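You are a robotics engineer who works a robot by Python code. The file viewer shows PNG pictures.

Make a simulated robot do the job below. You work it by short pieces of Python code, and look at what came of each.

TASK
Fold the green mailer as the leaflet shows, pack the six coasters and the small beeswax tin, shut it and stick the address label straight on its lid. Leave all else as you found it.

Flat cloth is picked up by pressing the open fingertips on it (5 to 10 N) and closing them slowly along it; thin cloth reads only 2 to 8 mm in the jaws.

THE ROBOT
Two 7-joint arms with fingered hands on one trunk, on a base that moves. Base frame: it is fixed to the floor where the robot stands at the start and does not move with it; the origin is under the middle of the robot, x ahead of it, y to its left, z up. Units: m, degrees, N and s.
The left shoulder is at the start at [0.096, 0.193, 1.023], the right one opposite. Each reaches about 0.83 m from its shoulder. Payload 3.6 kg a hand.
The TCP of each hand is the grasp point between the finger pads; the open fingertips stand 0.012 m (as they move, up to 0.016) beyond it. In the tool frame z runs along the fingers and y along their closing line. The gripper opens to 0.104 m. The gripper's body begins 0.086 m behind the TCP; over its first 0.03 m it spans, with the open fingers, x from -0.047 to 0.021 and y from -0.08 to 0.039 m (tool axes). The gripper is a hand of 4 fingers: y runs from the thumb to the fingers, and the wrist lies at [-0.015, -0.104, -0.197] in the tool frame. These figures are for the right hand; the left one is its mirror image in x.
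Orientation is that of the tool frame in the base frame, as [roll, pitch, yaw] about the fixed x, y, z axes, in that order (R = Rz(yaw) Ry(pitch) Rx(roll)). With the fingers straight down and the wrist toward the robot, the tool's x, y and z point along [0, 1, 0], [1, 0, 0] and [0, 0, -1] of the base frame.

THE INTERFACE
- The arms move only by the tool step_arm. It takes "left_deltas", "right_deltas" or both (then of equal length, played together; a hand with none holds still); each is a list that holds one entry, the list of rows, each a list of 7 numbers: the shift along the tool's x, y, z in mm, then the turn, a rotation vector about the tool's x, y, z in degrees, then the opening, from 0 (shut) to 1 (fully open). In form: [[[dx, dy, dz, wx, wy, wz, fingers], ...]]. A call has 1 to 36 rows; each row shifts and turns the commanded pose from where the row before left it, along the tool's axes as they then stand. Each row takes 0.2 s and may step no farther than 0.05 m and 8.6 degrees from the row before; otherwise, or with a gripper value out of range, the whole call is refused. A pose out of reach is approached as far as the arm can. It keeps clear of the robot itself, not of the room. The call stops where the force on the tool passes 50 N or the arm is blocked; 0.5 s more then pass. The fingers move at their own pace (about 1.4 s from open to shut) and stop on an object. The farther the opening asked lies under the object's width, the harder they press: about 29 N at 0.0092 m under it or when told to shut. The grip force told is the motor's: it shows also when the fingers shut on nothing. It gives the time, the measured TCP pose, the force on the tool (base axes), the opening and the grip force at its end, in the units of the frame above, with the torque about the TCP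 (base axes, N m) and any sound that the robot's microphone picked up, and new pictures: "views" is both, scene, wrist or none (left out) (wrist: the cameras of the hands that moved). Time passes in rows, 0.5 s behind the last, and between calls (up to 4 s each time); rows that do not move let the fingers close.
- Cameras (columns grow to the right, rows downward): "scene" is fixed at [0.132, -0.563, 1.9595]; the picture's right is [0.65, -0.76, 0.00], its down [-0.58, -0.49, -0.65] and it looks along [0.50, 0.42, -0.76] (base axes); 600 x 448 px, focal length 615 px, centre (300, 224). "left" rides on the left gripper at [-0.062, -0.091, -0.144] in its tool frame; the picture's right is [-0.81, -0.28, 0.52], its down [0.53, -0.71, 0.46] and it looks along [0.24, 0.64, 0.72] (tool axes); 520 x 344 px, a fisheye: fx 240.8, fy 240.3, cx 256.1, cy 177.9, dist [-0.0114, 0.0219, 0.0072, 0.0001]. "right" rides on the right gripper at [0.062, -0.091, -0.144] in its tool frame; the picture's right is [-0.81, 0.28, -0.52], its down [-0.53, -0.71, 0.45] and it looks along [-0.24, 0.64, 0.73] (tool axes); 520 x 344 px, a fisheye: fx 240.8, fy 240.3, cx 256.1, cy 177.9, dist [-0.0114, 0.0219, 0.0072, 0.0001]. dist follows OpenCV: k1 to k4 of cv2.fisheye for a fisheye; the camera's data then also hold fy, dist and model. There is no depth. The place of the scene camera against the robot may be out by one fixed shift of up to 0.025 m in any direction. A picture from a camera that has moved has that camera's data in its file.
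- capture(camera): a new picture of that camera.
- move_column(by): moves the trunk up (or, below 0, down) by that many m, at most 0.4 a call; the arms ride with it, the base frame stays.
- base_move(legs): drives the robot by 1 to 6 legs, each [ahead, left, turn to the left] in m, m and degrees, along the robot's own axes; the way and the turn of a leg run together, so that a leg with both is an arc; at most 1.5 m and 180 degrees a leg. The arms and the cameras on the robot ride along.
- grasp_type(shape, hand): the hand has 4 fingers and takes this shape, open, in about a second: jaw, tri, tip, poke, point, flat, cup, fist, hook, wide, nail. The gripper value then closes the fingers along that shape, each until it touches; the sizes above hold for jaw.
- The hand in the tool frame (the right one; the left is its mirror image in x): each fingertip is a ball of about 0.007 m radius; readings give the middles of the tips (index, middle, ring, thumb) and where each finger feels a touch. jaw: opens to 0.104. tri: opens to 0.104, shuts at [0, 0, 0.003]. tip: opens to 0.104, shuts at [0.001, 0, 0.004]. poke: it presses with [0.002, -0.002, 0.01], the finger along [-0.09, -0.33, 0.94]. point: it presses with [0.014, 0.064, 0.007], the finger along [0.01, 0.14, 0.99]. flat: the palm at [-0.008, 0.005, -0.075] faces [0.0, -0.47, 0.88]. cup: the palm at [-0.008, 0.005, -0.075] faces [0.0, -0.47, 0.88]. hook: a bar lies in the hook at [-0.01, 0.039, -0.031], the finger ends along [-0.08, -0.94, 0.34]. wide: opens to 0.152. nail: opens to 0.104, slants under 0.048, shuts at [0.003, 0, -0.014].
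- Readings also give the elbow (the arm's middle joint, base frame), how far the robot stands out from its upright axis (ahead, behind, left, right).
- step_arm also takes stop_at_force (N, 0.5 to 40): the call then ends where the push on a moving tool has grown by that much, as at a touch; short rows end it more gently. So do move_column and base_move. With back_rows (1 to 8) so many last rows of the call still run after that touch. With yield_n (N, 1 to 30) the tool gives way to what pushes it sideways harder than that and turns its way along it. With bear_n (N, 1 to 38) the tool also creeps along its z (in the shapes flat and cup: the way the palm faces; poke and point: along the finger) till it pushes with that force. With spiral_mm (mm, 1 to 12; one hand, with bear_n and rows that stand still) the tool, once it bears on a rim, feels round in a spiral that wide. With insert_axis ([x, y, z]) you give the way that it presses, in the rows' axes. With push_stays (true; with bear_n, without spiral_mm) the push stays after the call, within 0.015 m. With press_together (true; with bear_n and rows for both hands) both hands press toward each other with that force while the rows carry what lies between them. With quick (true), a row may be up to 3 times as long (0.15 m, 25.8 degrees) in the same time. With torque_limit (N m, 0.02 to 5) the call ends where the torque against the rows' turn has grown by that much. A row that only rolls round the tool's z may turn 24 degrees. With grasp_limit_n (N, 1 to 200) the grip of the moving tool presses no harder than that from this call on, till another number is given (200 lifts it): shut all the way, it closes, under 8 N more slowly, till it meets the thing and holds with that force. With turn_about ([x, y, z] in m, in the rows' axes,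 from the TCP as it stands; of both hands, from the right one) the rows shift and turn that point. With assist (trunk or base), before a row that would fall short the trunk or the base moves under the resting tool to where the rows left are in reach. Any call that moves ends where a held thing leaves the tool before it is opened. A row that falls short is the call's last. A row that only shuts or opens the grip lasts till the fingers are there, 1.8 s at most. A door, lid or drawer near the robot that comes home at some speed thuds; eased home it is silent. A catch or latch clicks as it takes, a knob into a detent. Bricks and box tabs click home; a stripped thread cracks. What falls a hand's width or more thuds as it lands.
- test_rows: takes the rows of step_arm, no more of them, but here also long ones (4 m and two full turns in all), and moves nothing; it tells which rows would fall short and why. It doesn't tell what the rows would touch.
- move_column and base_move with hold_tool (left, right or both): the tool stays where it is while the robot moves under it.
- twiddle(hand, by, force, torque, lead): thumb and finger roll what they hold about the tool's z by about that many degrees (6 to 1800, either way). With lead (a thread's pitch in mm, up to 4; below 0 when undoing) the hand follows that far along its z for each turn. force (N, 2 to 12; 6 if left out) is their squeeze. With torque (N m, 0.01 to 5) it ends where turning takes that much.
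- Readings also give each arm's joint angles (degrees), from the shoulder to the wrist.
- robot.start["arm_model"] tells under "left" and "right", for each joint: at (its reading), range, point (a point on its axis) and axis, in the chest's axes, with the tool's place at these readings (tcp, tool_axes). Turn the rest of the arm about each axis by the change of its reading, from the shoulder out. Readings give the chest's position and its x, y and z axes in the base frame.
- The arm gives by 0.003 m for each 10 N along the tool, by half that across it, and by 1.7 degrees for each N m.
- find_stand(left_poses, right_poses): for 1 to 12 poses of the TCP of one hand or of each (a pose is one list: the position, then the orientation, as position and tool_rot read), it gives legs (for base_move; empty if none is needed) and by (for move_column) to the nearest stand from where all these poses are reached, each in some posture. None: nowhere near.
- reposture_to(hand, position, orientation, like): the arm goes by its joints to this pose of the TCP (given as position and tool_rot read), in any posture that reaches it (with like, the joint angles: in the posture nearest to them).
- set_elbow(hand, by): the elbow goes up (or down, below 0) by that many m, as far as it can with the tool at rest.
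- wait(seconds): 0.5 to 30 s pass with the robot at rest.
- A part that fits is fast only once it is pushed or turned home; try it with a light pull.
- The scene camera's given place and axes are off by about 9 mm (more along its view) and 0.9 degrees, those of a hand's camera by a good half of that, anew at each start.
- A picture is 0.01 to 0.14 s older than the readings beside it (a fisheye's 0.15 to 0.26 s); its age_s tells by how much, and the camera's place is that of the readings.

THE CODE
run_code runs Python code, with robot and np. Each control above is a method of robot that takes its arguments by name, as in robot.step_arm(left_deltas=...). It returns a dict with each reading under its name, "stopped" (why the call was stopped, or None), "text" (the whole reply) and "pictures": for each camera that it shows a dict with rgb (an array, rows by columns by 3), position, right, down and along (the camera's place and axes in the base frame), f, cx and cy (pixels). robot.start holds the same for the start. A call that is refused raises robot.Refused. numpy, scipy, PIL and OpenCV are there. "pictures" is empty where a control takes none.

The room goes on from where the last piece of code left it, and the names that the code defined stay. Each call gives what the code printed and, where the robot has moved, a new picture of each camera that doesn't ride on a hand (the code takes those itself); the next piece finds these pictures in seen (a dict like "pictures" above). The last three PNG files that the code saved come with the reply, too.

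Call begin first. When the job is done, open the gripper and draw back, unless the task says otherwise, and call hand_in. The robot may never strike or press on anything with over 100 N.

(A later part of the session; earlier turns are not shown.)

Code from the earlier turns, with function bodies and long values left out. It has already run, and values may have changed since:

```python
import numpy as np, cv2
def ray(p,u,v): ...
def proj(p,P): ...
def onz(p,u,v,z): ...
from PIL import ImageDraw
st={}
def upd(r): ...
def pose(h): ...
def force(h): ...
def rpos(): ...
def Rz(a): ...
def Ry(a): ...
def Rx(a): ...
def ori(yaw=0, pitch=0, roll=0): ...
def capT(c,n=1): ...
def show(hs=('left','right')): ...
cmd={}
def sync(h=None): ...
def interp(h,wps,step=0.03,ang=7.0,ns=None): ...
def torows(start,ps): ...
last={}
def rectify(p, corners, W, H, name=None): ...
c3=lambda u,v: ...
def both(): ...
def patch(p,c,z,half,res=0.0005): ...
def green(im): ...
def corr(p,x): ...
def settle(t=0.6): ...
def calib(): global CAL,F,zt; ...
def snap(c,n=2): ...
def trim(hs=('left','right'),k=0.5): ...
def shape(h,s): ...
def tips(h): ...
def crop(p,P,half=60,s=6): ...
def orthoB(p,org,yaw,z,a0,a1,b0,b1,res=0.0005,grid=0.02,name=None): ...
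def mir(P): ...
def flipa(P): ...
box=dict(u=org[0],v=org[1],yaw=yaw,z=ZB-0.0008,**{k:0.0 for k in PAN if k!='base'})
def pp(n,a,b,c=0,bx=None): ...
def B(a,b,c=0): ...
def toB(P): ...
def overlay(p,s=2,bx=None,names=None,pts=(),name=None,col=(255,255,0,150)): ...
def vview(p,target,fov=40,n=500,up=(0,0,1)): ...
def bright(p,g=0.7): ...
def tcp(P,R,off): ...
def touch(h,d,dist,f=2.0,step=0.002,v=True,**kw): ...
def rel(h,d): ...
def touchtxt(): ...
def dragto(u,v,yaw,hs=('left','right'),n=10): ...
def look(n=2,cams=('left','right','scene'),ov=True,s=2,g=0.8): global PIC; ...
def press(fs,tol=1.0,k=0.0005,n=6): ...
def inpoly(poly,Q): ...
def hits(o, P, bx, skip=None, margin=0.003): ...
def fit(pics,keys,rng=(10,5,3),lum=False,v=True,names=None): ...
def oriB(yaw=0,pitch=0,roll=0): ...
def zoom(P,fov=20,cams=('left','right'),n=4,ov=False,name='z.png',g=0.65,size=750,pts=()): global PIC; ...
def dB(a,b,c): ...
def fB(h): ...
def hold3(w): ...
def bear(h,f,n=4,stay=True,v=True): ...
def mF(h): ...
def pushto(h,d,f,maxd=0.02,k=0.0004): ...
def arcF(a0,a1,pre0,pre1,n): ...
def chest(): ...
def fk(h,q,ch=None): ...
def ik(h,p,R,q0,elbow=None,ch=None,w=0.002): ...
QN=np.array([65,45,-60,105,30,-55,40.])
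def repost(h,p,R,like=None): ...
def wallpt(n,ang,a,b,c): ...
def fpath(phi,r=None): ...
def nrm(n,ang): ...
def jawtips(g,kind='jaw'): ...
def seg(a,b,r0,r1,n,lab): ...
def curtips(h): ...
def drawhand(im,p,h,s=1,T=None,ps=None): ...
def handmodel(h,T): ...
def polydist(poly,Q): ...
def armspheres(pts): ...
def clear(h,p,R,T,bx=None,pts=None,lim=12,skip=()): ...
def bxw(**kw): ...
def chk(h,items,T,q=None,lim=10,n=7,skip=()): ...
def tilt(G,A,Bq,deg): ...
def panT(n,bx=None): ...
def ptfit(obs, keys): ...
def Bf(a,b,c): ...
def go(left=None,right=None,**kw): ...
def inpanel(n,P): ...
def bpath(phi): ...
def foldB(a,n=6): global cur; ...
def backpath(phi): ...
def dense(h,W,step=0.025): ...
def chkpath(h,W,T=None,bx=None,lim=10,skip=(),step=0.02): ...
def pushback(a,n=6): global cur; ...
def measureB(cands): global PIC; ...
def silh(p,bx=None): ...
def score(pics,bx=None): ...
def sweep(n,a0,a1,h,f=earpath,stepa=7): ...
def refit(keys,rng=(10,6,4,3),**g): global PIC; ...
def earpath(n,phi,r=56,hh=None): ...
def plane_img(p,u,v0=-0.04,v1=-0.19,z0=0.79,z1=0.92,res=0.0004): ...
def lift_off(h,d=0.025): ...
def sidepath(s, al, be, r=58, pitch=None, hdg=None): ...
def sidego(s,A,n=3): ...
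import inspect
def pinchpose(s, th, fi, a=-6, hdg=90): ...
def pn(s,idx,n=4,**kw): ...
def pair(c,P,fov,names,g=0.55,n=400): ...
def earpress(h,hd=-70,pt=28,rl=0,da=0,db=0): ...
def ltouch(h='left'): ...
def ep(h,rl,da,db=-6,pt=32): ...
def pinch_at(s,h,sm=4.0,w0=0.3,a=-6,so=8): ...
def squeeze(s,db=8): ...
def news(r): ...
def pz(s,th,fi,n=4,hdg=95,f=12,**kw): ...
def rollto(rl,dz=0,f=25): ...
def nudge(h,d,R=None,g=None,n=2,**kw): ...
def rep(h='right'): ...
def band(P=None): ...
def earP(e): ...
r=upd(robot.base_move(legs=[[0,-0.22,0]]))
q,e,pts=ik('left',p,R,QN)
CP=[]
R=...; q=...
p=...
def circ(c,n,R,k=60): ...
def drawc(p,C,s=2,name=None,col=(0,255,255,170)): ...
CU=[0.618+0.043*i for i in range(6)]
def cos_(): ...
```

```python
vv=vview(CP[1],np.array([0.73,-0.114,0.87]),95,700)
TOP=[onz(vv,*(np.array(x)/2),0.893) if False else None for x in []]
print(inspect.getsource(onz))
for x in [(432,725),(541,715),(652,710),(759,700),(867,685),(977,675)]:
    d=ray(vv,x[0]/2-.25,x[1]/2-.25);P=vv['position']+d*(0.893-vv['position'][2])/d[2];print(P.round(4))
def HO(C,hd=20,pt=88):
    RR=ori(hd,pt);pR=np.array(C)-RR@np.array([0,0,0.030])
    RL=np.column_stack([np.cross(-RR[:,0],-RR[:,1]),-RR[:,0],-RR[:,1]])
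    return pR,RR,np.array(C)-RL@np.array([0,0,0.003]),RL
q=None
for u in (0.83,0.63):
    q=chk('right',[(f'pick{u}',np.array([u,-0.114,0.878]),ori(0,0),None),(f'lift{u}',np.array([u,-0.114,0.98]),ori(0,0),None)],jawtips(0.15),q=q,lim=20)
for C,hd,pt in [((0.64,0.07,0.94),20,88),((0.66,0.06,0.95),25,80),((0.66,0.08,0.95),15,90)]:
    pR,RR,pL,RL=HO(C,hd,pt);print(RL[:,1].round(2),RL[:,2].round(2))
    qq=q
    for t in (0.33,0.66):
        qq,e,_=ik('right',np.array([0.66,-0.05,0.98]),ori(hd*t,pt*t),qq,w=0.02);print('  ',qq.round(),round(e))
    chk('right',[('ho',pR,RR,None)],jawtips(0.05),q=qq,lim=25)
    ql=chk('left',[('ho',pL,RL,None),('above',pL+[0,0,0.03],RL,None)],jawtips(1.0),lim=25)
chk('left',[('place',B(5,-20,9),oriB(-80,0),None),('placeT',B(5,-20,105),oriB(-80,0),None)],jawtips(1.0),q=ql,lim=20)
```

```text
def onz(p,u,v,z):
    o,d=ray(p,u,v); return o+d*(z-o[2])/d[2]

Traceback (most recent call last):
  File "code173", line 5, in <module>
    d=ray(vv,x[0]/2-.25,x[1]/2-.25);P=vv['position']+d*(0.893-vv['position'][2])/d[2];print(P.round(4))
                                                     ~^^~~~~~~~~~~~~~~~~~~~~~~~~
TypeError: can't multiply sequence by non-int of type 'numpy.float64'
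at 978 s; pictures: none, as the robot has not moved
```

```python
for x in [(432,725),(541,715),(652,710),(759,700),(867,685),(977,675)]:
    print(onz(vv,x[0]/2-.25,x[1]/2-.25,0.893).round(4))
def HO(C,hd=20,pt=88):
    RR=ori(hd,pt);pR=np.array(C)-RR@np.array([0,0,0.030])
    RL=np.column_stack([np.cross(-RR[:,0],-RR[:,1]),-RR[:,0],-RR[:,1]])
    return pR,RR,np.array(C)-RL@np.array([0,0,0.003]),RL
q=None
for u in (0.83,0.63):
    q=chk('right',[(f'pick{u}',np.array([u,-0.114,0.878]),ori(0,0),None),(f'lift{u}',np.array([u,-0.114,0.98]),ori(0,0),None)],jawtips(0.15),q=q,lim=20)
for C,hd,pt in [((0.64,0.07,0.94),20,88),((0.66,0.06,0.95),25,80),((0.66,0.08,0.95),15,90)]:
    pR,RR,pL,RL=HO(C,hd,pt);print(RL[:,1].round(2),RL[:,2].round(2))
    qq=q
    for t in (0.33,0.66):
        qq,e,_=ik('right',np.array([0.66,-0.05,0.98]),ori(hd*t,pt*t),qq,w=0.02);print('  ',qq.round(),round(e))
    chk('right',[('ho',pR,RR,None)],jawtips(0.05),q=qq,lim=25)
    ql=chk('left',[('ho',pL,RL,None),('above',pL+[0,0,0.03],RL,None)],jawtips(1.0),lim=25)
chk('left',[('place',B(5,-20,9),oriB(-80,0),None),('placeT',B(5,-20,105),oriB(-80,0),None)],jawtips(1.0),q=ql,lim=20)
```

```text
[ 0.6317 -0.1147  0.893 ]
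[ 0.6711 -0.1167  0.893 ]
[ 0.7112 -0.1206  0.893 ]
[ 0.7503 -0.1225  0.893 ]
[ 0.7906 -0.1227  0.893 ]
[ 0.8315 -0.1248  0.893 ]
pick0.83 ikerr 0 [ 58  23 -15  79  22 -73  10] elb [ 0.45 -0.16  1.  ] coast/thumb:-11 coast/indextip:-8 coast/middletip:-8 coast/thumbtip:-8 coast/ringtip:-7 coast/index:-3 coast/middle:-2
lift0.83 ikerr 0 [ 67  24 -14  86  25 -88  11] elb [ 0.48 -0.17  1.04] 
pick0.63 ikerr 0 [ 21  28   1 128  22 -86  16] elb [ 0.27 -0.2   0.95] coast/thumb:-10 coast/index:-8 coast/indextip:-8 coast/middle:-8 coast/middletip:-8 coast/ring:-8 coast/ringtip:-8
lift0.63 ikerr 0 [  35   31    3  135   31 -106   20] elb [ 0.34 -0.21  0.97] 
[ 0.34 -0.94 -0.  ] [-0.03 -0.01 -1.  ]
   [ 17.  22.  -1. 141.  13. -66.  14.] 2
   [ -1.  24.   1. 130.  12.  -9.  11.] 0
ho ikerr 0 [  0  12 -16 103   2  47   3] elb [ 0.16 -0.11  0.93] 
ho ikerr 0 [  53   -1  -29  105 -142   99  158] elb [0.44 0.31 0.97] 
above ikerr 0 [  56   -3  -28  107 -141  103  161] elb [0.45 0.31 0.98] 
[ 0.42 -0.91 -0.  ] [-0.16 -0.07 -0.98]
   [ 19.  24.  -1. 141.  16. -70.  14.] 0
   [  0.  30.   2. 132.  19. -16.  10.] 0
ho ikerr 0 [  3  21 -16 111   9  32   5] elb [ 0.18 -0.16  0.94] 
ho ikerr 0 [  57   -4  -26   97 -139   99  163] elb [0.45 0.3  0.98] 
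above ikerr 0 [  60   -5  -25   98 -138  103  165] elb [0.47 0.3  1.  ] 
[ 0.26 -0.97 -0.  ] [-0. -0. -1.]
   [ 16.  21.  -1. 141.  10. -66.  14.] 3
   [ -1.  19.   1. 131.   7.  -9.  11.] 0
ho ikerr 0 [  3   4 -14 101  -1  47   0] elb [ 0.17 -0.07  0.92] 
ho ikerr 0 [  57    0  -28  101 -138   99  152] elb [0.45 0.32 0.98] 
above ikerr 0 [  60   -1  -27  103 -137  103  155] elb [0.47 0.31 0.99] 
place ikerr 0 [  48   14  -18   85 -126   88  118] elb [0.41 0.4  0.96] base/indextip:-3 base/middletip:-3 base/thumbtip:-2 table/middletip:-2 table/indextip:-1 table/thumbtip:0 base/ringtip:1
placeT ikerr 0 [  54   15  -16   95 -123  100  129] elb [0.44 0.41 0.98]
at 978 s; pictures: none, as the robot has not moved
```

```python
CU=[0.6317,0.6711,0.7112,0.7503,0.7906,0.8315]
go(right=[(np.array([0.78,-0.114,0.97]),ori(0,0))],v=False)
p,R=np.array([0.66,0.42,0.97]),ori(-60,5)
go(left=[(p,R)],v=True)
q,e,pts=ik('left',p,R,np.array([55,45,-30,105,70,-75,-30.]));print(q.round(),e,pts[3])
try: repost('left',p,R,like=q)
except robot.Refused as ex: print(ex)
shape('right','tri');shape('left','tri');print(st['right_fingertips'],st['left_fingertips'])
```

```text
left p [0.6624 0.4226 0.9709] z [ 0.04 -0.08 -1.  ] y [ 0.5  -0.86  0.09] F [ 0.6  0.9 -0.9] w 0.0261 gf 0.1 elb [0.37 0.54 1.01] q [  42   39    7  104 -104   97  137]
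  err left [2.3751 2.6361 0.9   ] 0.1
[ 43.  58. -10. 105.  90. -76. -40.] 8.383090829705507e-05 [0.3422 0.5971 1.0758]
left p [0.6593 0.4204 0.9715] z [ 0.05 -0.07 -1.  ] y [ 0.5  -0.86  0.09] F [-0.3 -0.1 -0.1] w 0.0262 gf 0.0 elb [0.34 0.6  1.08] q [ 43  58 -10 105  90 -76 -40]
[[0.0092, 0.0576, 0.0031], [-0.009, 0.0586, 0.0043], [-0.0247, -0.0064, -0.0547], [0.0002, -0.0595, 0.0018]] [[-0.0079, 0.0557, 0.0043], [0.009, 0.0587, 0.0037], [0.0251, -0.0073, -0.0525], [-0.0001, -0.0588, 0.0022]]
at 990 s; pictures: scene
```

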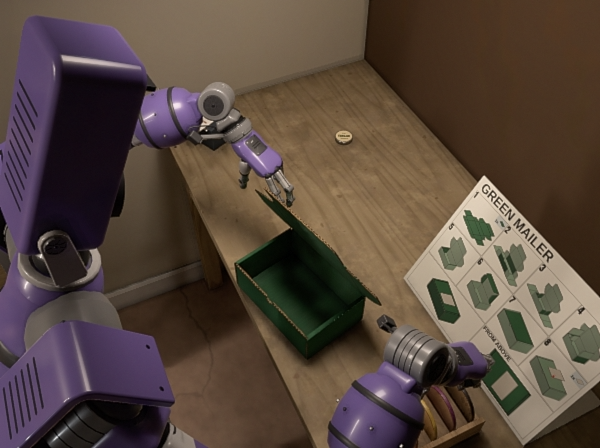

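```python
print(last['r']['text'][-400:])
settle();PIC={c:snap(c,3) for c in('left','right','scene')}
overlay(bright(PIC['left'],0.7),2,name='left.png');
overlay(vview(bright(PIC['scene'],0.7),B(0,0,60),24,500),2,name='scene.png');print(fB('left'))
```

```text
9]]
right_joint angles: [61.6, 38.7, -24.9, 100.2, 35.6, -84.6, 25.5]
right_elbow: [0.2958, -0.3945, 1.0469]
trunk travel left (down, up): [-0.454, 0.082]
robot x, y, heading: [0.243, 0.0449, -24.4]
stands out: [0.634, 0.26, 0.53, 0.455]
chest position: [0.2752, 0.031, 1.2329]
chest axes: [[0.8394, -0.3838, -0.3849], [0.4159, 0.9094, 0.0], [0.35, -0.16, 0.923]]
stops so far: 1, the hardest at 52 N
[ 0.5  0.6 -0.3]
at 994 s; pictures: scene, left.png, scene.png
```

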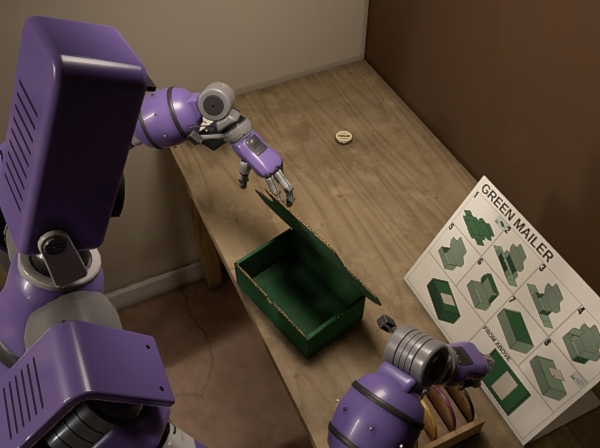

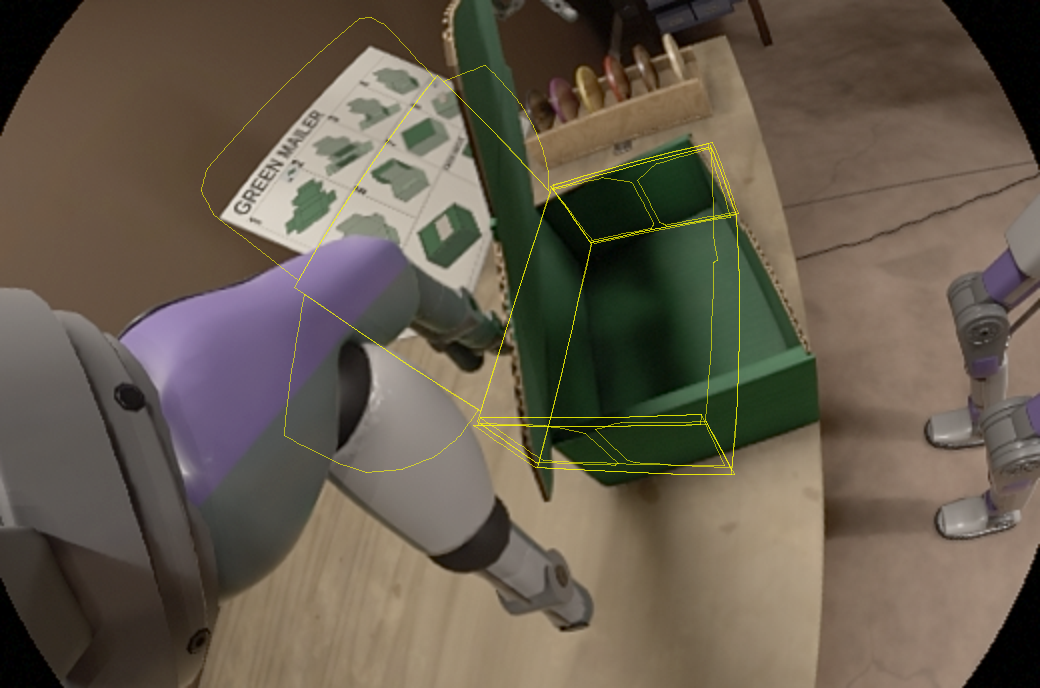

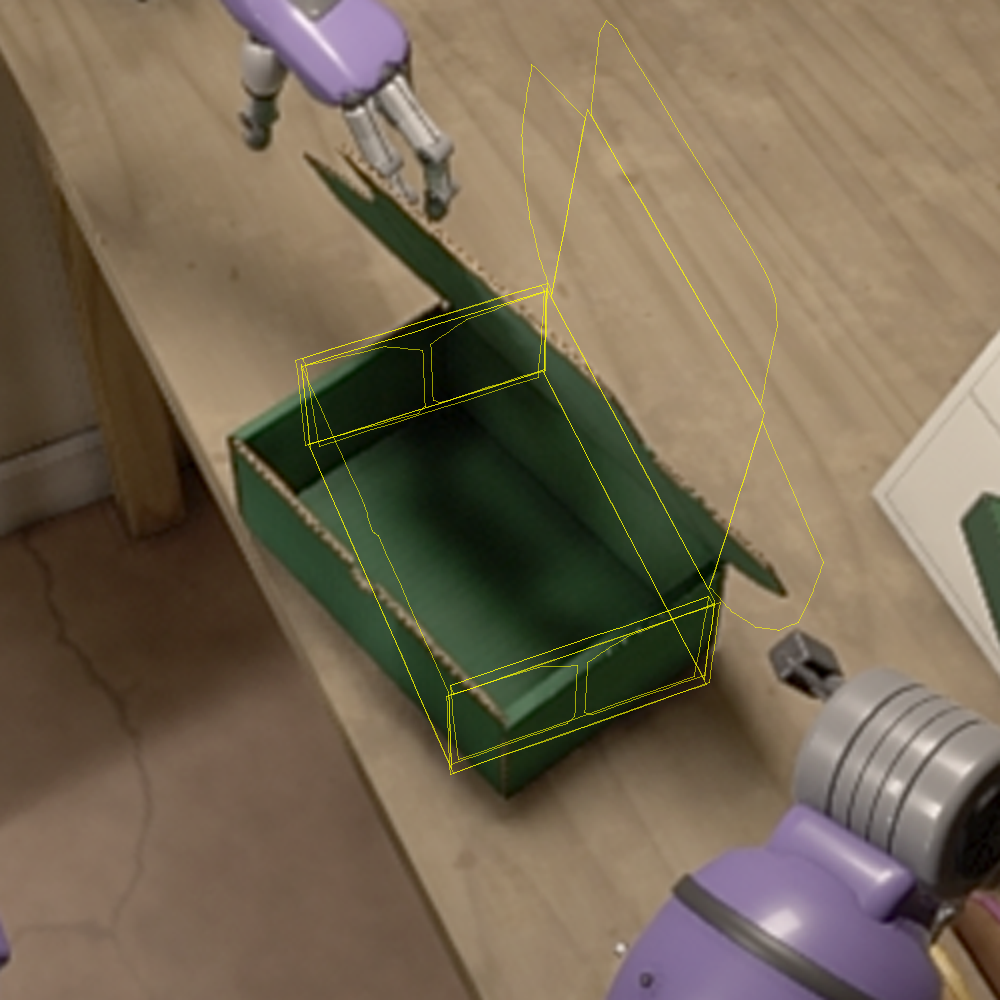

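```python
sv=vview(PIC['scene'],B(0,0,60),24,500)
FLc=onz(sv,232/2,437/2,0.883);FRc=onz(sv,505/2,727/2,0.883);BLc=onz(sv,445/2,305/2,0.883);BRc=onz(sv,727/2,565/2,0.883)
print(FLc,FRc,BLc,BRc)
c=(FLc+FRc+BLc+BRc)/4;d=(FLc-FRc+BLc-BRc);yaw=np.degrees(np.arctan2(-d[0],d[1]));print(c,yaw)
box.update(u=c[0],v=c[1],yaw=yaw,lid=22)
fit(PIC,['u','v','yaw'],rng=(8,5,3),lum=True);fit(PIC,['lid'],rng=(12,8,5,3),lum=True);fit(PIC,['u','v','yaw','lid','wL','wR','tuck'],rng=(6,4,3),lum=True)
overlay(bright(PIC['left'],0.7),2,name='left.png');
overlay(vview(bright(PIC['scene'],0.7),B(0,0,60),24,500),2,name='scene.png')
p,R=pose('left');print(clear('left',p,R,[[9,58,3],[-9,58,4],[-25,-7,-54],[0,-59,2]],None,None,25))
print([toB(t).round() for t in tips('left')],pp('wL',300,182))
```

```text
[0.5565 0.3334 0.883 ] [0.617  0.1005 0.883 ] [0.7038 0.3713 0.883 ] [0.7676 0.1412 0.883 ]
[0.6612 0.2366 0.883 ] 15.031437002281763
fit {'u': 0.6605, 'v': 0.2392, 'yaw': 15.0} n 390 med 0.55 {}
fit {'lid': 21.8} n 397 med 0.55 {'lid': 57}
fit {'u': 0.6608, 'v': 0.2394, 'yaw': 15.1, 'lid': 22.5, 'wL': 2.5, 'wR': -2.8, 'tuck': -0.1} n 410 med 0.5 {'lid': 63, 'wL': 20, 'wR': 39, 'tuck': 37}
[(5, 'wL', 'indextip'), (6, 'lid', 'indextip'), (7, 'wL', 'index'), (9, 'lid', 'index'), (21, 'wL', 'middletip'), (22, 'lid', 'middletip'), (24, 'wL', 'middle')]
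[array([ 53., 119., 171.]), array([ 70., 121., 171.]), array([ 67., 193., 223.]), array([ 30., 233., 163.])] [0.6314 0.4199 1.013 ]
at 994 s; pictures: left.png, scene.png
```

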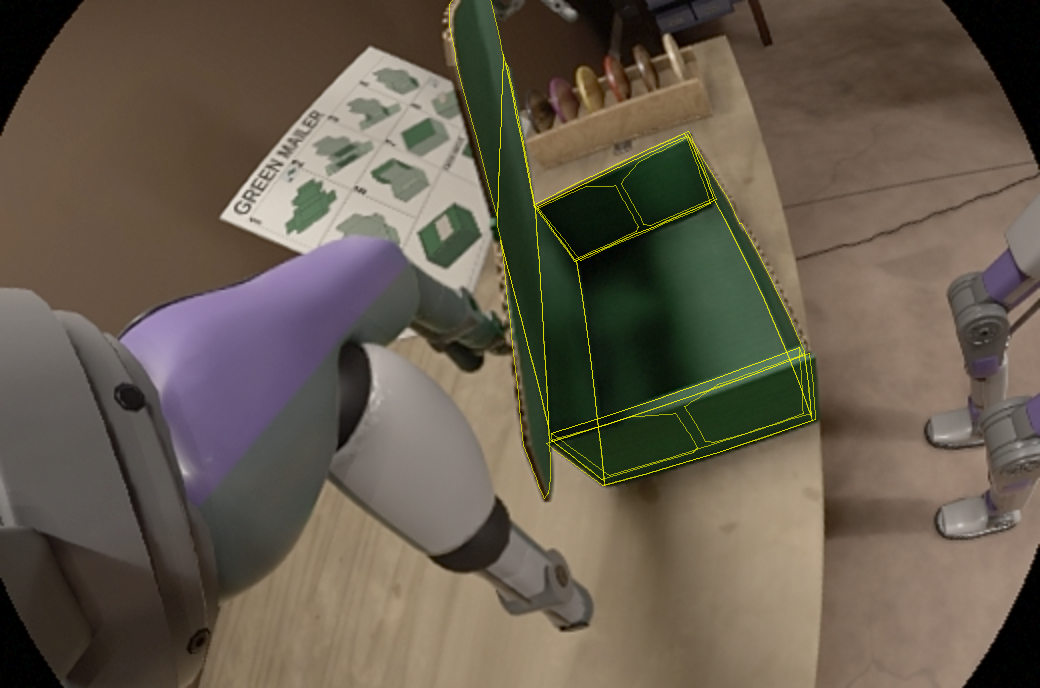

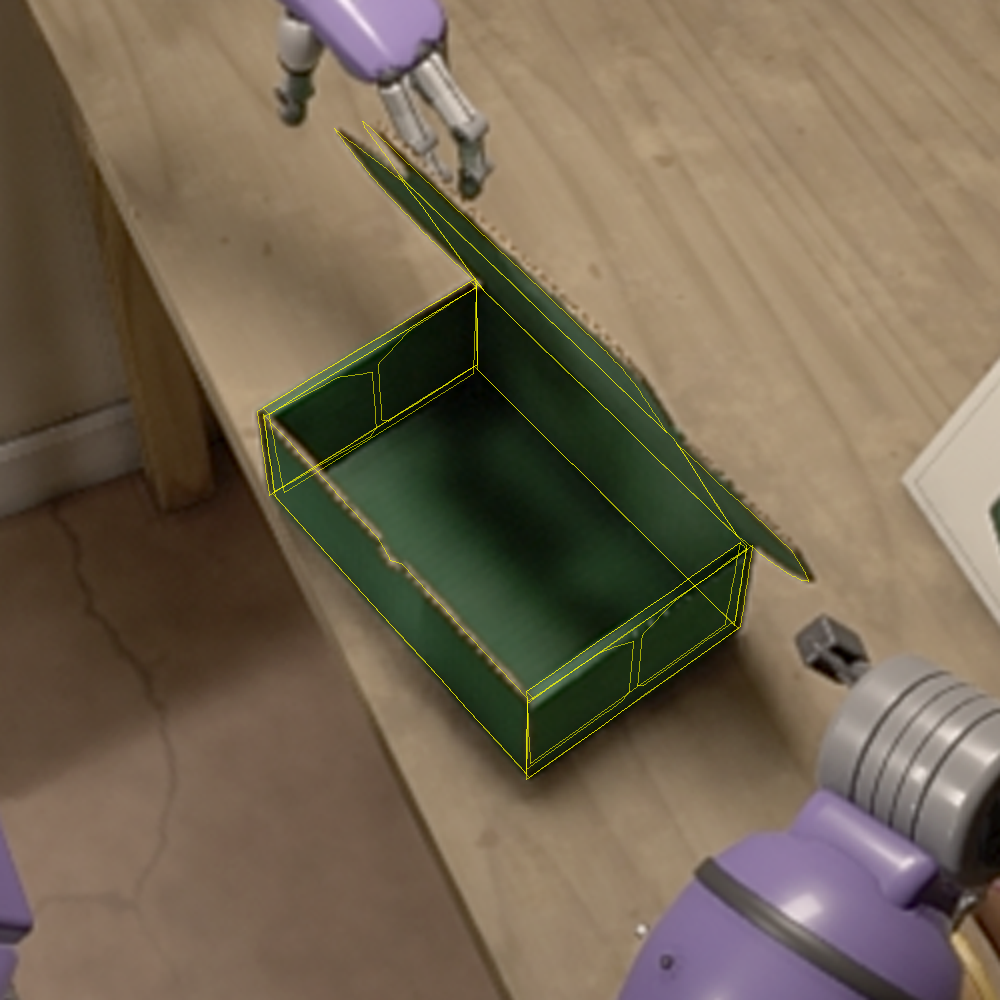

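```python
def tritips(g):
    y=7+52*g;return [[8.5,y,3.5],[-9,y,4],[-25,-7,-54],[0,-y-1,2]]
p,R=cmd['left']
go(left=[(p+dB(12,20,0),None),(p+dB(12,125,0),None,0.1),(p+dB(-60,130,0),None)],step=0.015,v=False,stop_at_force=4);print(last['r']['stopped'])
pg,Rg=B(-76,-45,60),oriB(0,8)
q=chk('right',[('pre',pg+dB(-5,0,55),Rg,None),('g',pg,Rg,None)],tritips(0.3),lim=25)
W=[(np.array([0.66,-0.114,0.97]),ori(5,5)),(np.array([0.59,0.0,0.96]),ori(12,8)),(pg+dB(-5,0,55),Rg)]
chk('right',[(str(i),w[0],w[1],None) for i,w in enumerate(W)],tritips(0.3),lim=40)
```

```text
None
pre ikerr 0 [ 46  15 -57 130  -3 -97  45] elb [ 0.39 -0.11  0.95] 
g ikerr 0 [ 42  18 -59 123  -7 -86  48] elb [ 0.37 -0.12  0.94] F/ring:0 F/thumbtip:14 F/indextip:15 F/middletip:15 F/thumb:16 F/index:17 F/middle:18
0 ikerr 0 [ 35  50  -9 130  39 -83  31] elb [ 0.33 -0.29  1.03] 
1 ikerr 23 [  32   24  -13  141   23 -100   20] elb [ 0.33 -0.17  0.95] 
2 ikerr 0 [ 34   6 -46 130 -11 -95  29] elb [ 0.34 -0.06  0.92] F/middletip:29 F/indextip:30 F/thumbtip:31 F/index:38 F/middle:38 F/thumb:39
at 1004 s; pictures: scene
```

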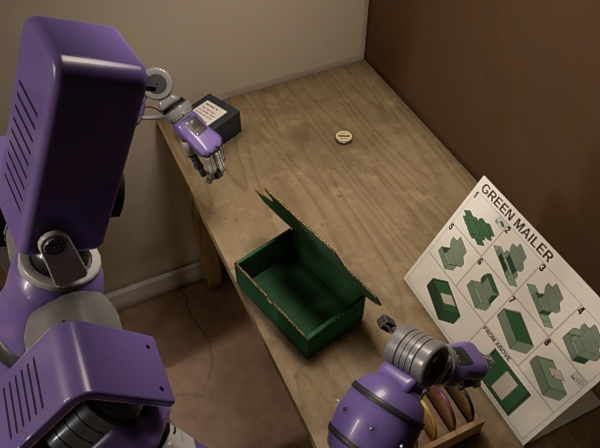

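```python
for hd,rl,a in ((88,-12,-30),(85,-18,-30)):
    pg,Rg=B(a,-117,66),oriB(hd,0,rl)
    W=[(np.array([0.70,-0.10,0.97]),ori(40,0),0.3),(np.array([0.66,-0.02,0.96]),ori(80,0,-10)),(pg+dB(-10,0,45),Rg),(pg,Rg)]
    chkpath('right',W,T=tritips(0.3),lim=25)
```

```text
n 21 ikerr 0 elb v -0.28..-0.17 [ 59  26 -43  97  70 -78 -63] [(10, 20, 'iR/ring'), (10, 20, 'tR/ring'), (11, 19, 'iR/middletip'), (11, 19, 'tR/middletip'), (11, 20, 'sR/ring'), (12, 19, 'iR/indextip'), (12, 19, 'sR/thumbtip'), (12, 19, 'tR/thumbtip')]
n 21 ikerr 0 elb v -0.28..-0.18 [ 55  28 -43 103  64 -72 -60] [(11, 19, 'iR/middletip'), (11, 19, 'tR/middletip'), (11, 20, 'sR/thumb'), (11, 20, 'tR/thumb'), (12, 19, 'iR/indextip'), (12, 19, 'sR/thumbtip'), (12, 19, 'tR/thumbtip'), (12, 20, 'iR/ring')]
at 1004 s; pictures: none, as the robot has not moved
```

```python
refit(['u','v','yaw','lid'],rng=(6,4,3))
pg,Rg=B(-30,-117,66),oriB(88,0,-12)
W=[(np.array([0.70,-0.10,0.97]),ori(40,0),0.3),(np.array([0.66,-0.02,0.96]),ori(80,0,-10)),(pg+dB(-10,0,45),Rg),(pg,Rg)]
go(right=W[:3],step=0.025,v=False);go(right=W[3:],step=0.012,v=False,stop_at_force=5);print(last['r']['stopped'])
go(right=[(None,None,0.0,4),(None,None,None,3)],v=False,grasp_limit_n=25);rep()
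box.update(u=0.690,v=0.25,yaw=0)
go(right=[(B(-30,-117,66),oriB(88,0,-12)),(None,None,None,3)],step=0.006,ang=1.2,v=False,stop_at_force=10);rep()
refit(['u','v','yaw','lid'],rng=(14,10,6,4,3))
overlay(bright(PIC['left'],0.7),2,name='left.png');
```

```text
fit {'u': 0.6602, 'v': 0.2392, 'yaw': 15.2, 'lid': 22.3} n 391 med 0.54 {'lid': 51}
None
F [ 0.1 -0.  -0. ] other [ 0.2 -0.6  0.1] gf 24.7 sep [18.8 19.1  2.7] thumb [ -30.2 -124.4   64.7] None
F [0.2 0.4 0.6] other [ 0.5  0.1 -0.2] gf 25.4 sep [17.7 20.2  3.7] thumb [ -32.4 -125.    64. ] None
fit {'u': 0.6807, 'v': 0.2527, 'yaw': 4.3, 'lid': 20.8} n 338 med 0.57 {'lid': 36}
at 1023 s; pictures: scene, left.png
```

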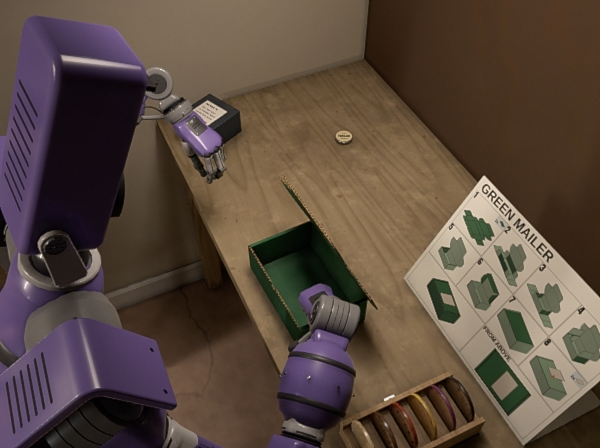

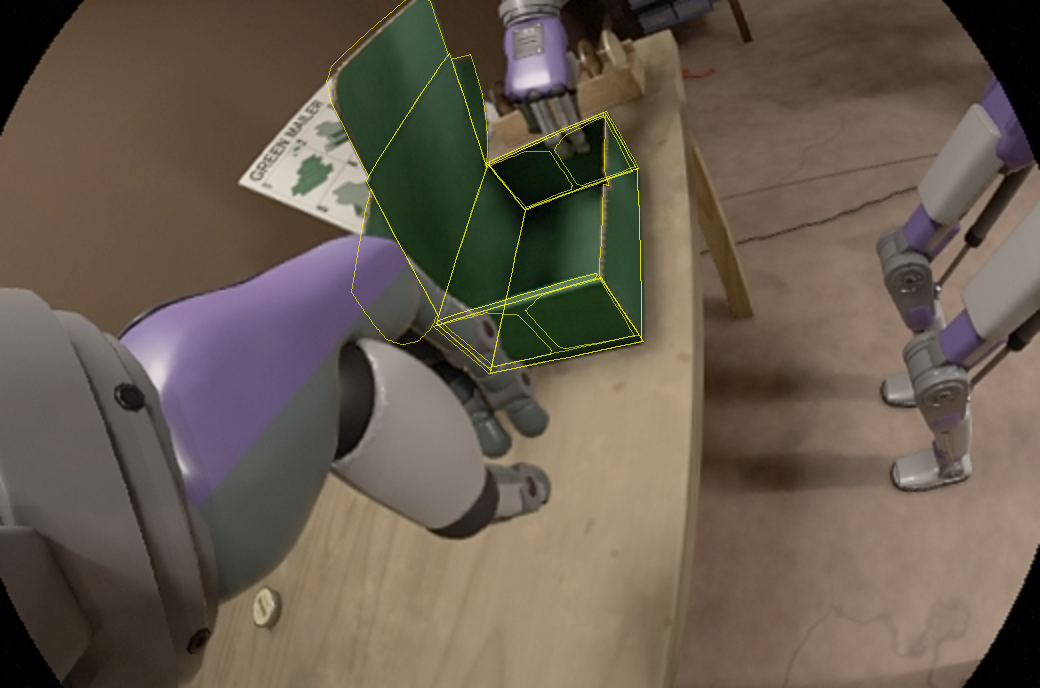

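```python
nudge('right',(0,0,-3));rep()
Rl=oriB(-25,55)
def lidP(ang,r=120,b=35,c=11):
    bx=bxw(lid=ang);return pp('lid',157+r,b,c,bx)-Rl@np.array([0,0,0.003]),Rl,bx
W=[(B(-120,230,170),oriB(-40,35),0.0),(B(-70,60,185),Rl),(lidP(21,c=30)[0],Rl)]
chkpath('left',W,T=tritips(0.0),lim=25)
for a in (21,0,-24):
    p,R,bx=lidP(a);chk('left',[(str(a),p,R,bx)],tritips(0),lim=20)
```

```text
F [-0.9 -1.8  6. ] other [ 0.1  0.1 -0.2] gf 25.1 sep [20.  18.5  4.2] thumb [ -31.2 -126.1   63.6] None
n 17 ikerr 0 elb v 0.30..0.59 [ 10  -8  15 129  60 -44 -55] [(1, 16, 'tuck/middle'), (5, 16, 'lid/middle'), (10, 16, 'lid/ring'), (10, 16, 'tuck/ring'), (13, 16, 'lid/middletip'), (14, 16, 'tuck/index'), (16, 16, 'lid/index'), (20, 16, 'lid/indextip')]
21 ikerr 0 [ 13  -3  12 127  57 -41 -49] elb [0.23 0.32 0.91] tuck/middle:-10 tuck/ring:-10 lid/middle:-8 lid/middletip:-7 tuck/index:-6 lid/ring:-5 lid/index:-3
0 ikerr 0 [ 22  -2  12 121  53 -42 -46] elb [0.28 0.33 0.91] lid/middle:-5 lid/middletip:-5 tuck/middle:-3 lid/indextip:2 tuck/ring:3 lid/index:4 lid/ring:5
-24 ikerr 0 [ 30   0  11 110  54 -40 -48] elb [0.32 0.34 0.92] lid/middletip:-3 lid/middle:2 lid/thumbtip:4 lid/indextip:5 tuck/middle:7 lid/index:9 lid/thumb:13
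at 1024 s; pictures: scene
```

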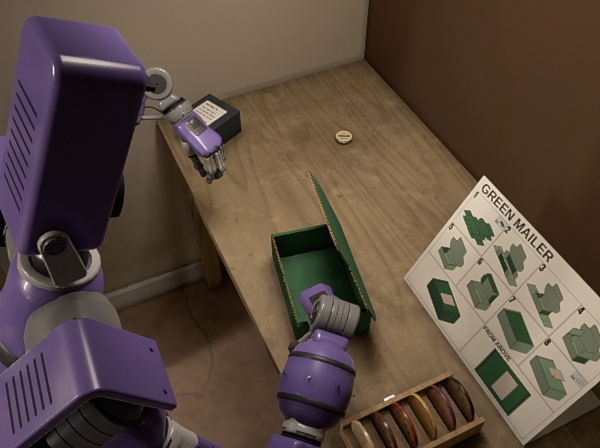

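```python
settle();PIC={c:snap(c,3) for c in('left','right','scene')}
overlay(bright(PIC['left'],0.7),2,name='left.png');overlay(bright(PIC['right'],0.7),2,name='right.png');
overlay(vview(bright(PIC['scene'],0.7),B(0,0,60),24,500),2,name='scene.png');show()
```

```text
left p [0.5693 0.5296 0.9683] z [ 0.05 -0.07 -1.  ] y [ 0.5  -0.86  0.09] F [ 0.   0.4 -0.1] w 0.0102 gf 0.0 elb [0.24 0.62 1.09] q [  5  62  30 105 101 -83 -57]
right p [0.6614 0.1328 0.8662] z [ 0.21  0.   -0.98] y [0.03 1.   0.01] F [-1.7 -2.3  5.7] w 0.01 gf 24.7 elb [ 0.43 -0.17  0.99] q [ 55  26 -44 104  58 -72 -44]
at 1024 s; pictures: scene, left.png, right.png, scene.png
```

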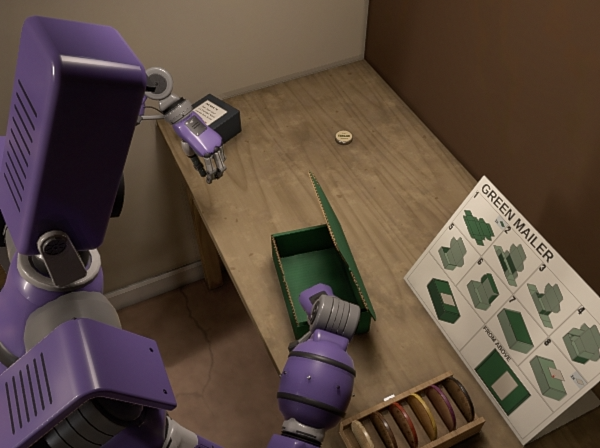

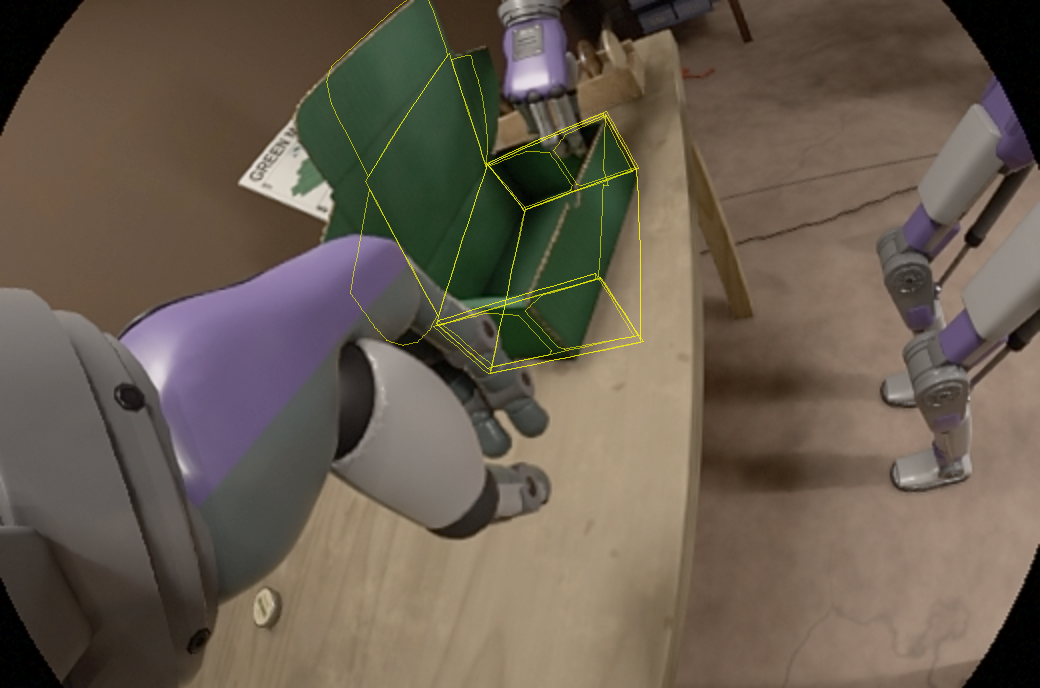

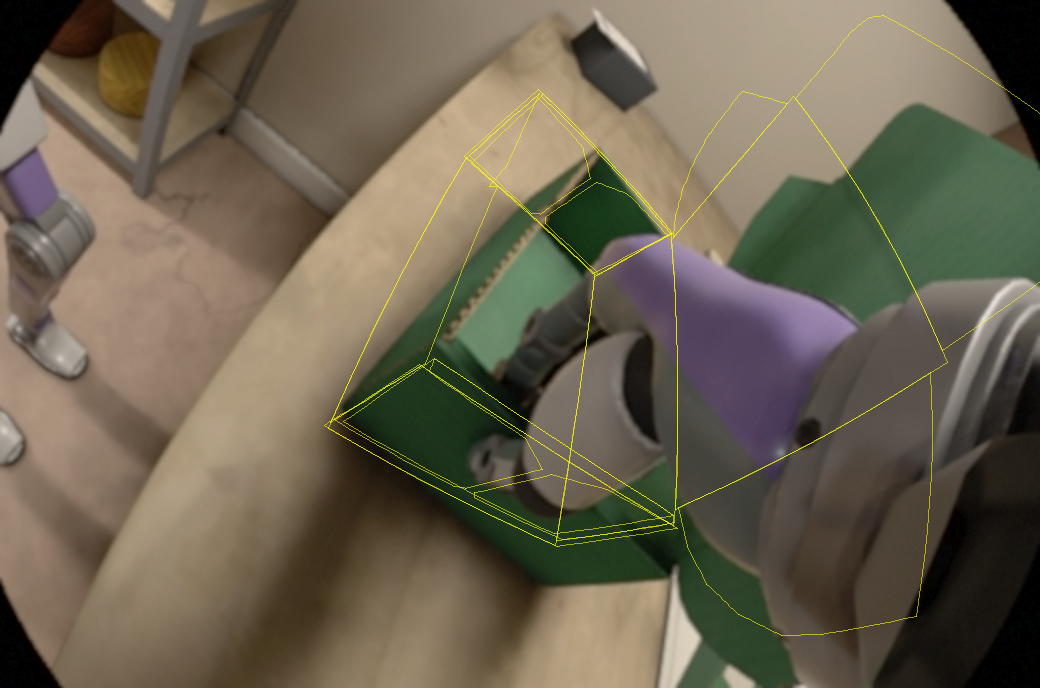

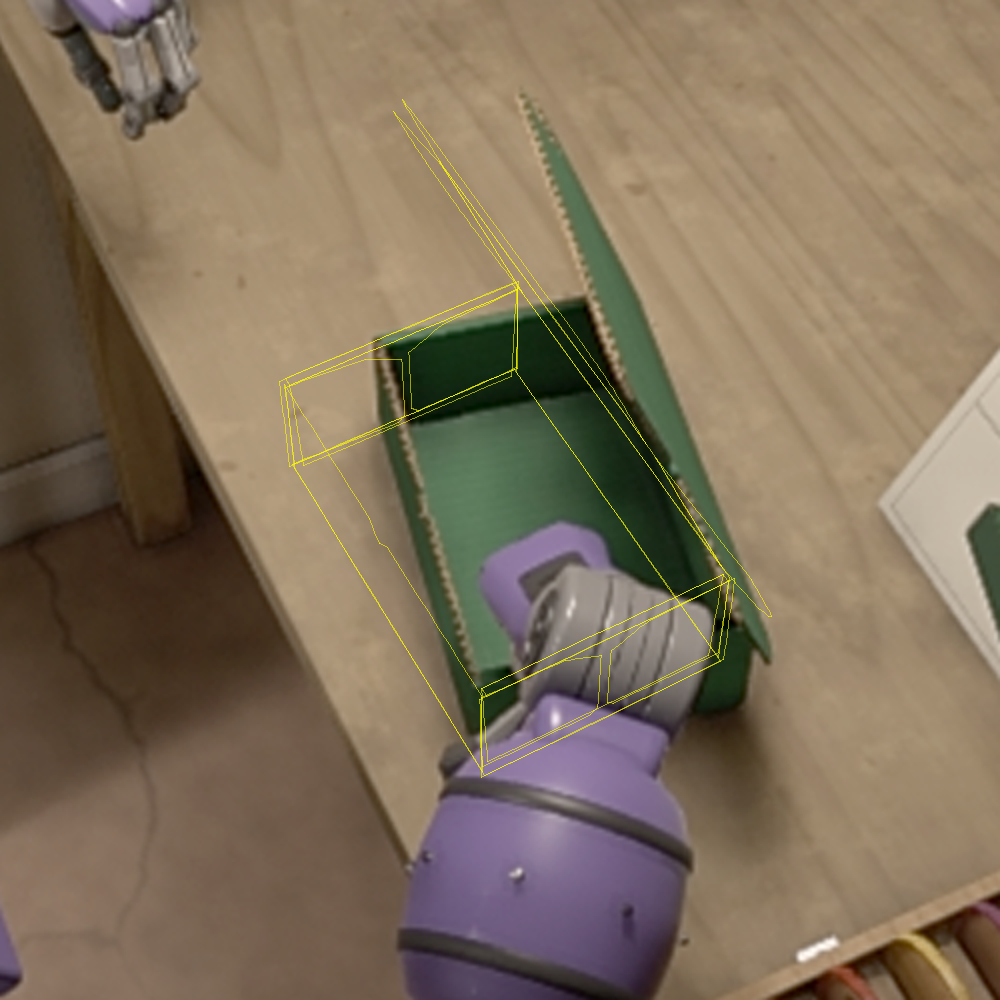

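```python
def pivot(P,dyaw):
    c=np.array([box['u'],box['v']])-P[:2];a=np.radians(dyaw);c=np.array([[np.cos(a),-np.sin(a)],[np.sin(a),np.cos(a)]])@c+P[:2]
    box.update(u=c[0],v=c[1],yaw=box['yaw']+dyaw)
pivot(pose('right')[0],-14.5)
fit(PIC,['u','v','yaw'],rng=(12,8,5,3),lum=True);fit(PIC,['u','v','yaw','lid','roll','pit'],rng=(6,4,3),lum=True)
overlay(bright(PIC['left'],0.7),2,name='left.png');
overlay(vview(bright(PIC['scene'],0.7),B(0,0,60),24,500),2,name='scene.png');
```

```text
fit {'u': 0.7103, 'v': 0.2437, 'yaw': -10.2} n 310 med 0.62 {}
fit {'u': 0.7101, 'v': 0.245, 'yaw': -10.0, 'lid': 21.4, 'roll': 1.4, 'pit': 1.7} n 349 med 0.56 {'lid': 40}
at 1024 s; pictures: left.png, scene.png
```

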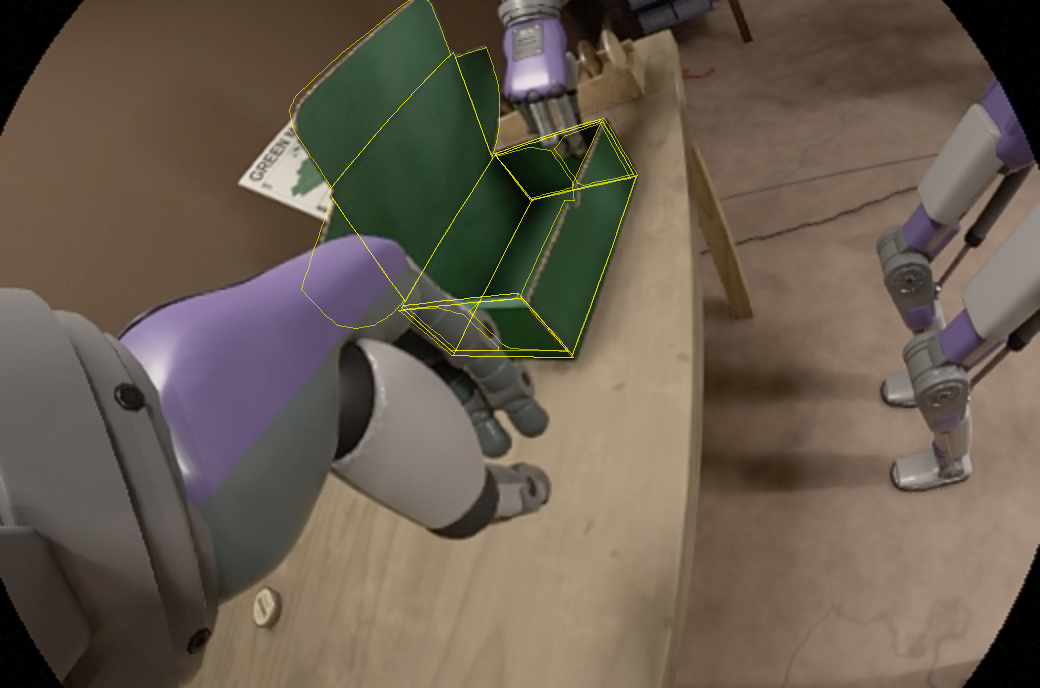

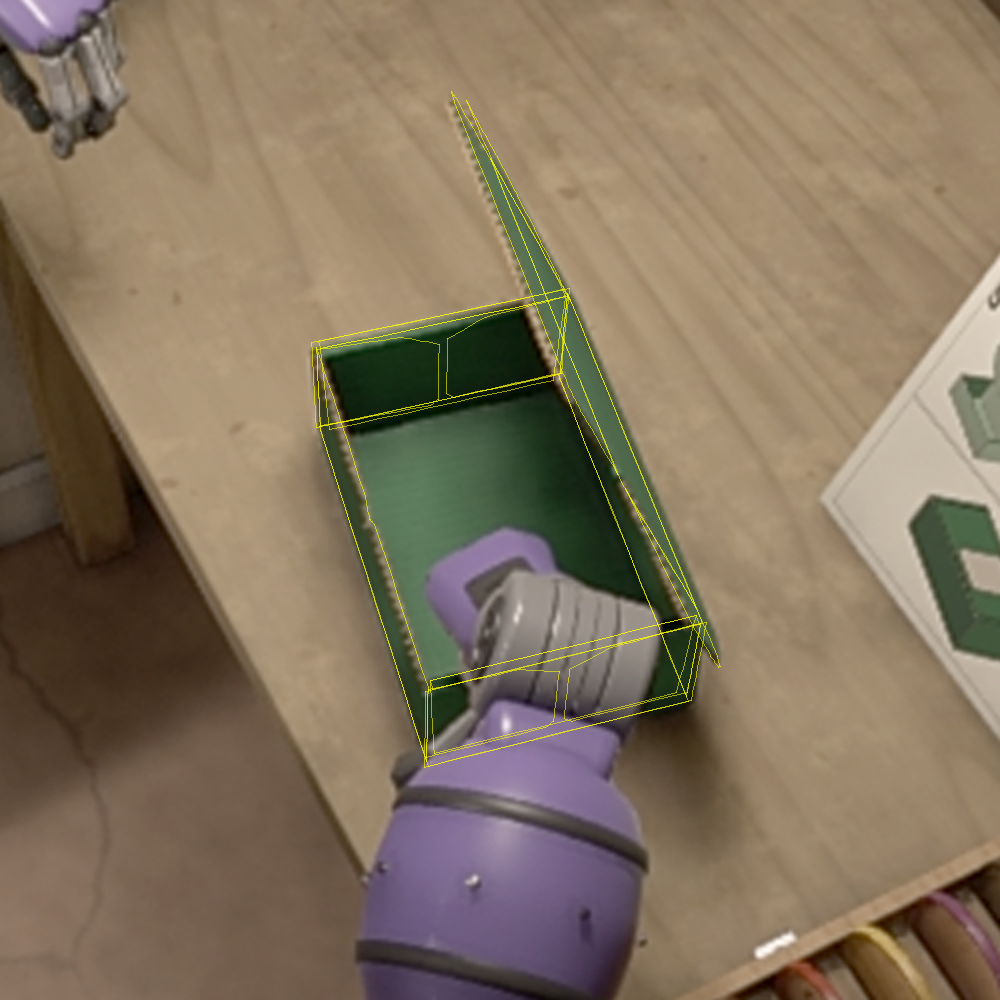

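```python
nudge('right',(0,0,3.5));rep()
box.update(roll=0,pit=0)
p,R=cmd['right']
go(right=[(p+np.array([-0.004,0,0]),Rz(10)@R),(None,None,None,3)],ang=1.0,v=False);rep()
go(right=[(None,None,0.3,4),(None,None,None,2)],v=False)
pivot(pose('right')[0],9)
refit(['u','v','yaw'],rng=(16,12,8,5,3));fit(PIC,['u','v','yaw','lid'],rng=(5,3),lum=True)
overlay(bright(PIC['left'],0.7),2,name='left.png');
Rh=oriB(68,0,-8)
W=[(cmd['right'][0]+dB(-8,0,45),None,0.3),(B(-25,-55,115),Rh,0.15),(B(-20,-55,14),Rh)]
chkpath('right',W,T=tritips(0.15),lim=20)
```

```text
F [ 0.  -0.4  0.1] other [-0.2 -0.5 -0.6] gf 25.6 sep [19.6 18.3  4.1] thumb [ -29.2 -127.7   64.2] None
F [ 0.2 -0.5  0.1] other [-0.2 -0.4 -0.9] gf 25.5 sep [20.5 18.3  4.1] thumb [ -33.7 -127.6   63.8] None
fit {'u': 0.6669, 'v': 0.2539, 'yaw': 8.3} n 387 med 0.47 {}
fit {'u': 0.6667, 'v': 0.254, 'yaw': 8.3, 'lid': 20.4} n 385 med 0.49 {'lid': 56}
n 13 ikerr 0 elb v -0.17..-0.11 [ 53  16 -50  96  43 -67 -29] [(1, 12, 'base/indextip'), (2, 12, 'table/indextip'), (3, 0, 'iR/indextip'), (3, 0, 'iR/middletip'), (3, 0, 'tR/middletip'), (3, 12, 'base/middletip'), (3, 12, 'base/thumbtip'), (4, 0, 'tR/indextip')]
at 1031 s; pictures: scene, left.png
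```

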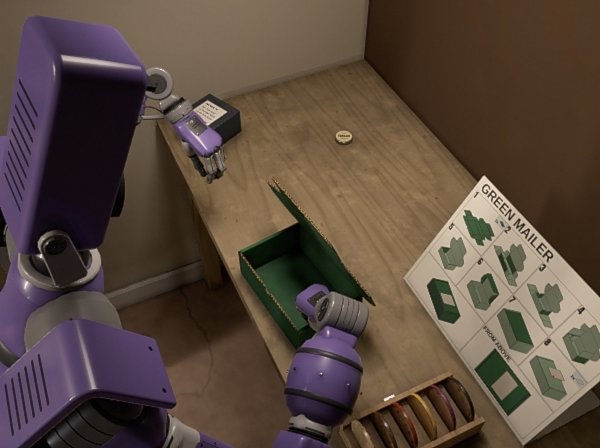

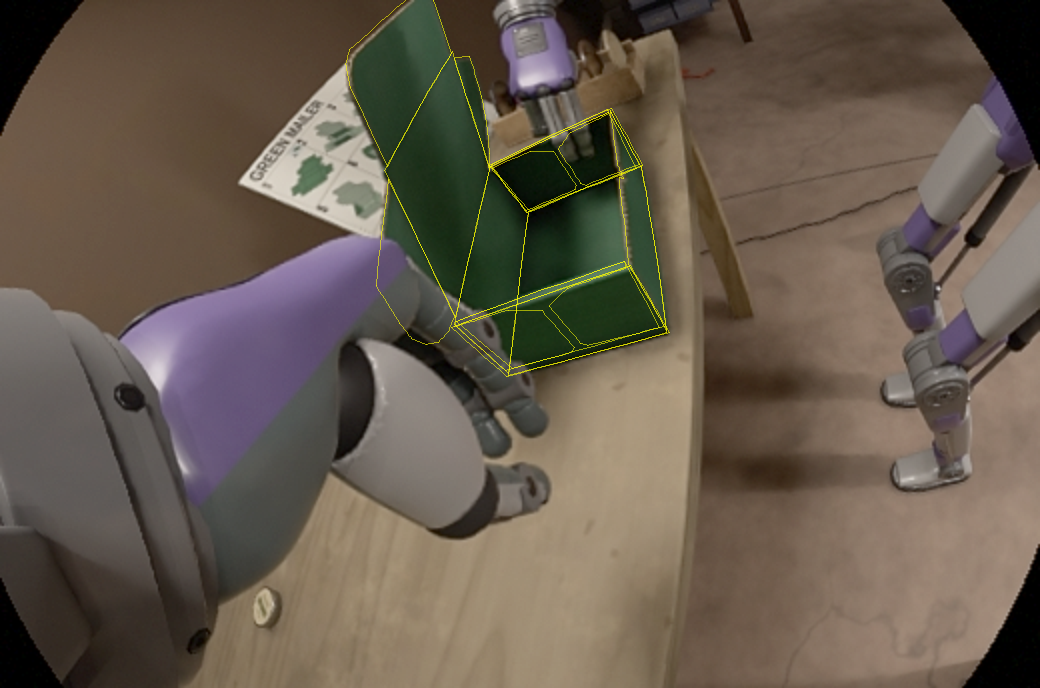

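```python
go(right=[(None,None,0.0,4),(None,None,None,2)],v=False,grasp_limit_n=25)
box.update(u=0.685,v=0.25,yaw=0)
p=B(-32,-117,0);p[2]=cmd['right'][0][2]+0.0005
go(right=[(p,ori(90.5,0,-12)),(None,None,None,4)],step=0.005,ang=1.2,v=False);rep()
go(right=[(None,None,0.3,4),(None,None,None,2)],v=False)
refit(['u','v','yaw'],rng=(14,10,6,4,3));fit(PIC,['u','v','yaw','lid'],rng=(5,3),lum=True)
Rh=oriB(68,0,-8)
go(right=[(cmd['right'][0]+dB(-8,0,45),None,0.3),(B(-25,-55,115),Rh,0.15,4),(B(-20,-55,20),Rh)],step=0.015,v=False,stop_at_force=5);print(last['r']['stopped'])
go(right=[(B(-20,-55,4),Rh)],step=0.003,v=False,stop_at_force=4);bear('right',14)
Rl=oriB(-25,70)
W=[(B(-130,230,160),oriB(-40,40),0.0),(B(-70,60,170),Rl),(lidP(21,r=105,c=35)[0],Rl)]
chkpath('left',W,T=tritips(0.0),lim=25)
for a in (21,0,-24):
    p,R,bx=lidP(a,r=105,c=14);chk('left',[(str(a),p,R,bx)],tritips(0),lim=20)
```

```text
F [-0.3  0.2  0.2] other [ 0.5 -0.3 -0.4] gf 25.4 sep [18.1 18.   3.4] thumb [ -31.  -124.9   66.1] None
fit {'u': 0.6731, 'v': 0.2521, 'yaw': 4.0} n 385 med 0.51 {}
fit {'u': 0.6729, 'v': 0.252, 'yaw': 3.8, 'lid': 19.6} n 372 med 0.4 {'lid': 52}
None
bear right [-2.  -0.6 12.6] None [-18.8 -55.1  14.9]
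n 19 ikerr 0 elb v 0.25..0.60 [ 10 -18  23 117  95 -49 -95] [(21, 18, 'lid/middle'), (21, 18, 'lid/middletip'), (21, 18, 'tuck/middle')]
21 ikerr 0 [ 10  -8  15 115  99 -37 -94] elb [0.22 0.3  0.92] lid/middle:-4 tuck/middle:-4 lid/middletip:-3 lid/ring:2 lid/indextip:4 lid/index:5 tuck/index:8
0 ikerr 0 [ 17  -5  13 111  96 -34 -89] elb [0.25 0.32 0.91] lid/middletip:-1 lid/middle:2 lid/indextip:7 lid/thumbtip:9 lid/index:10 tuck/middle:11 lid/ring:14
-24 ikerr 0 [ 25  -4  13 102  96 -34 -91] elb [0.29 0.32 0.92] lid/middletip:2 lid/thumbtip:5 lid/middle:8 lid/indextip:9 lid/thumb:13 lid/index:15
at 1051 s; pictures: scene
```

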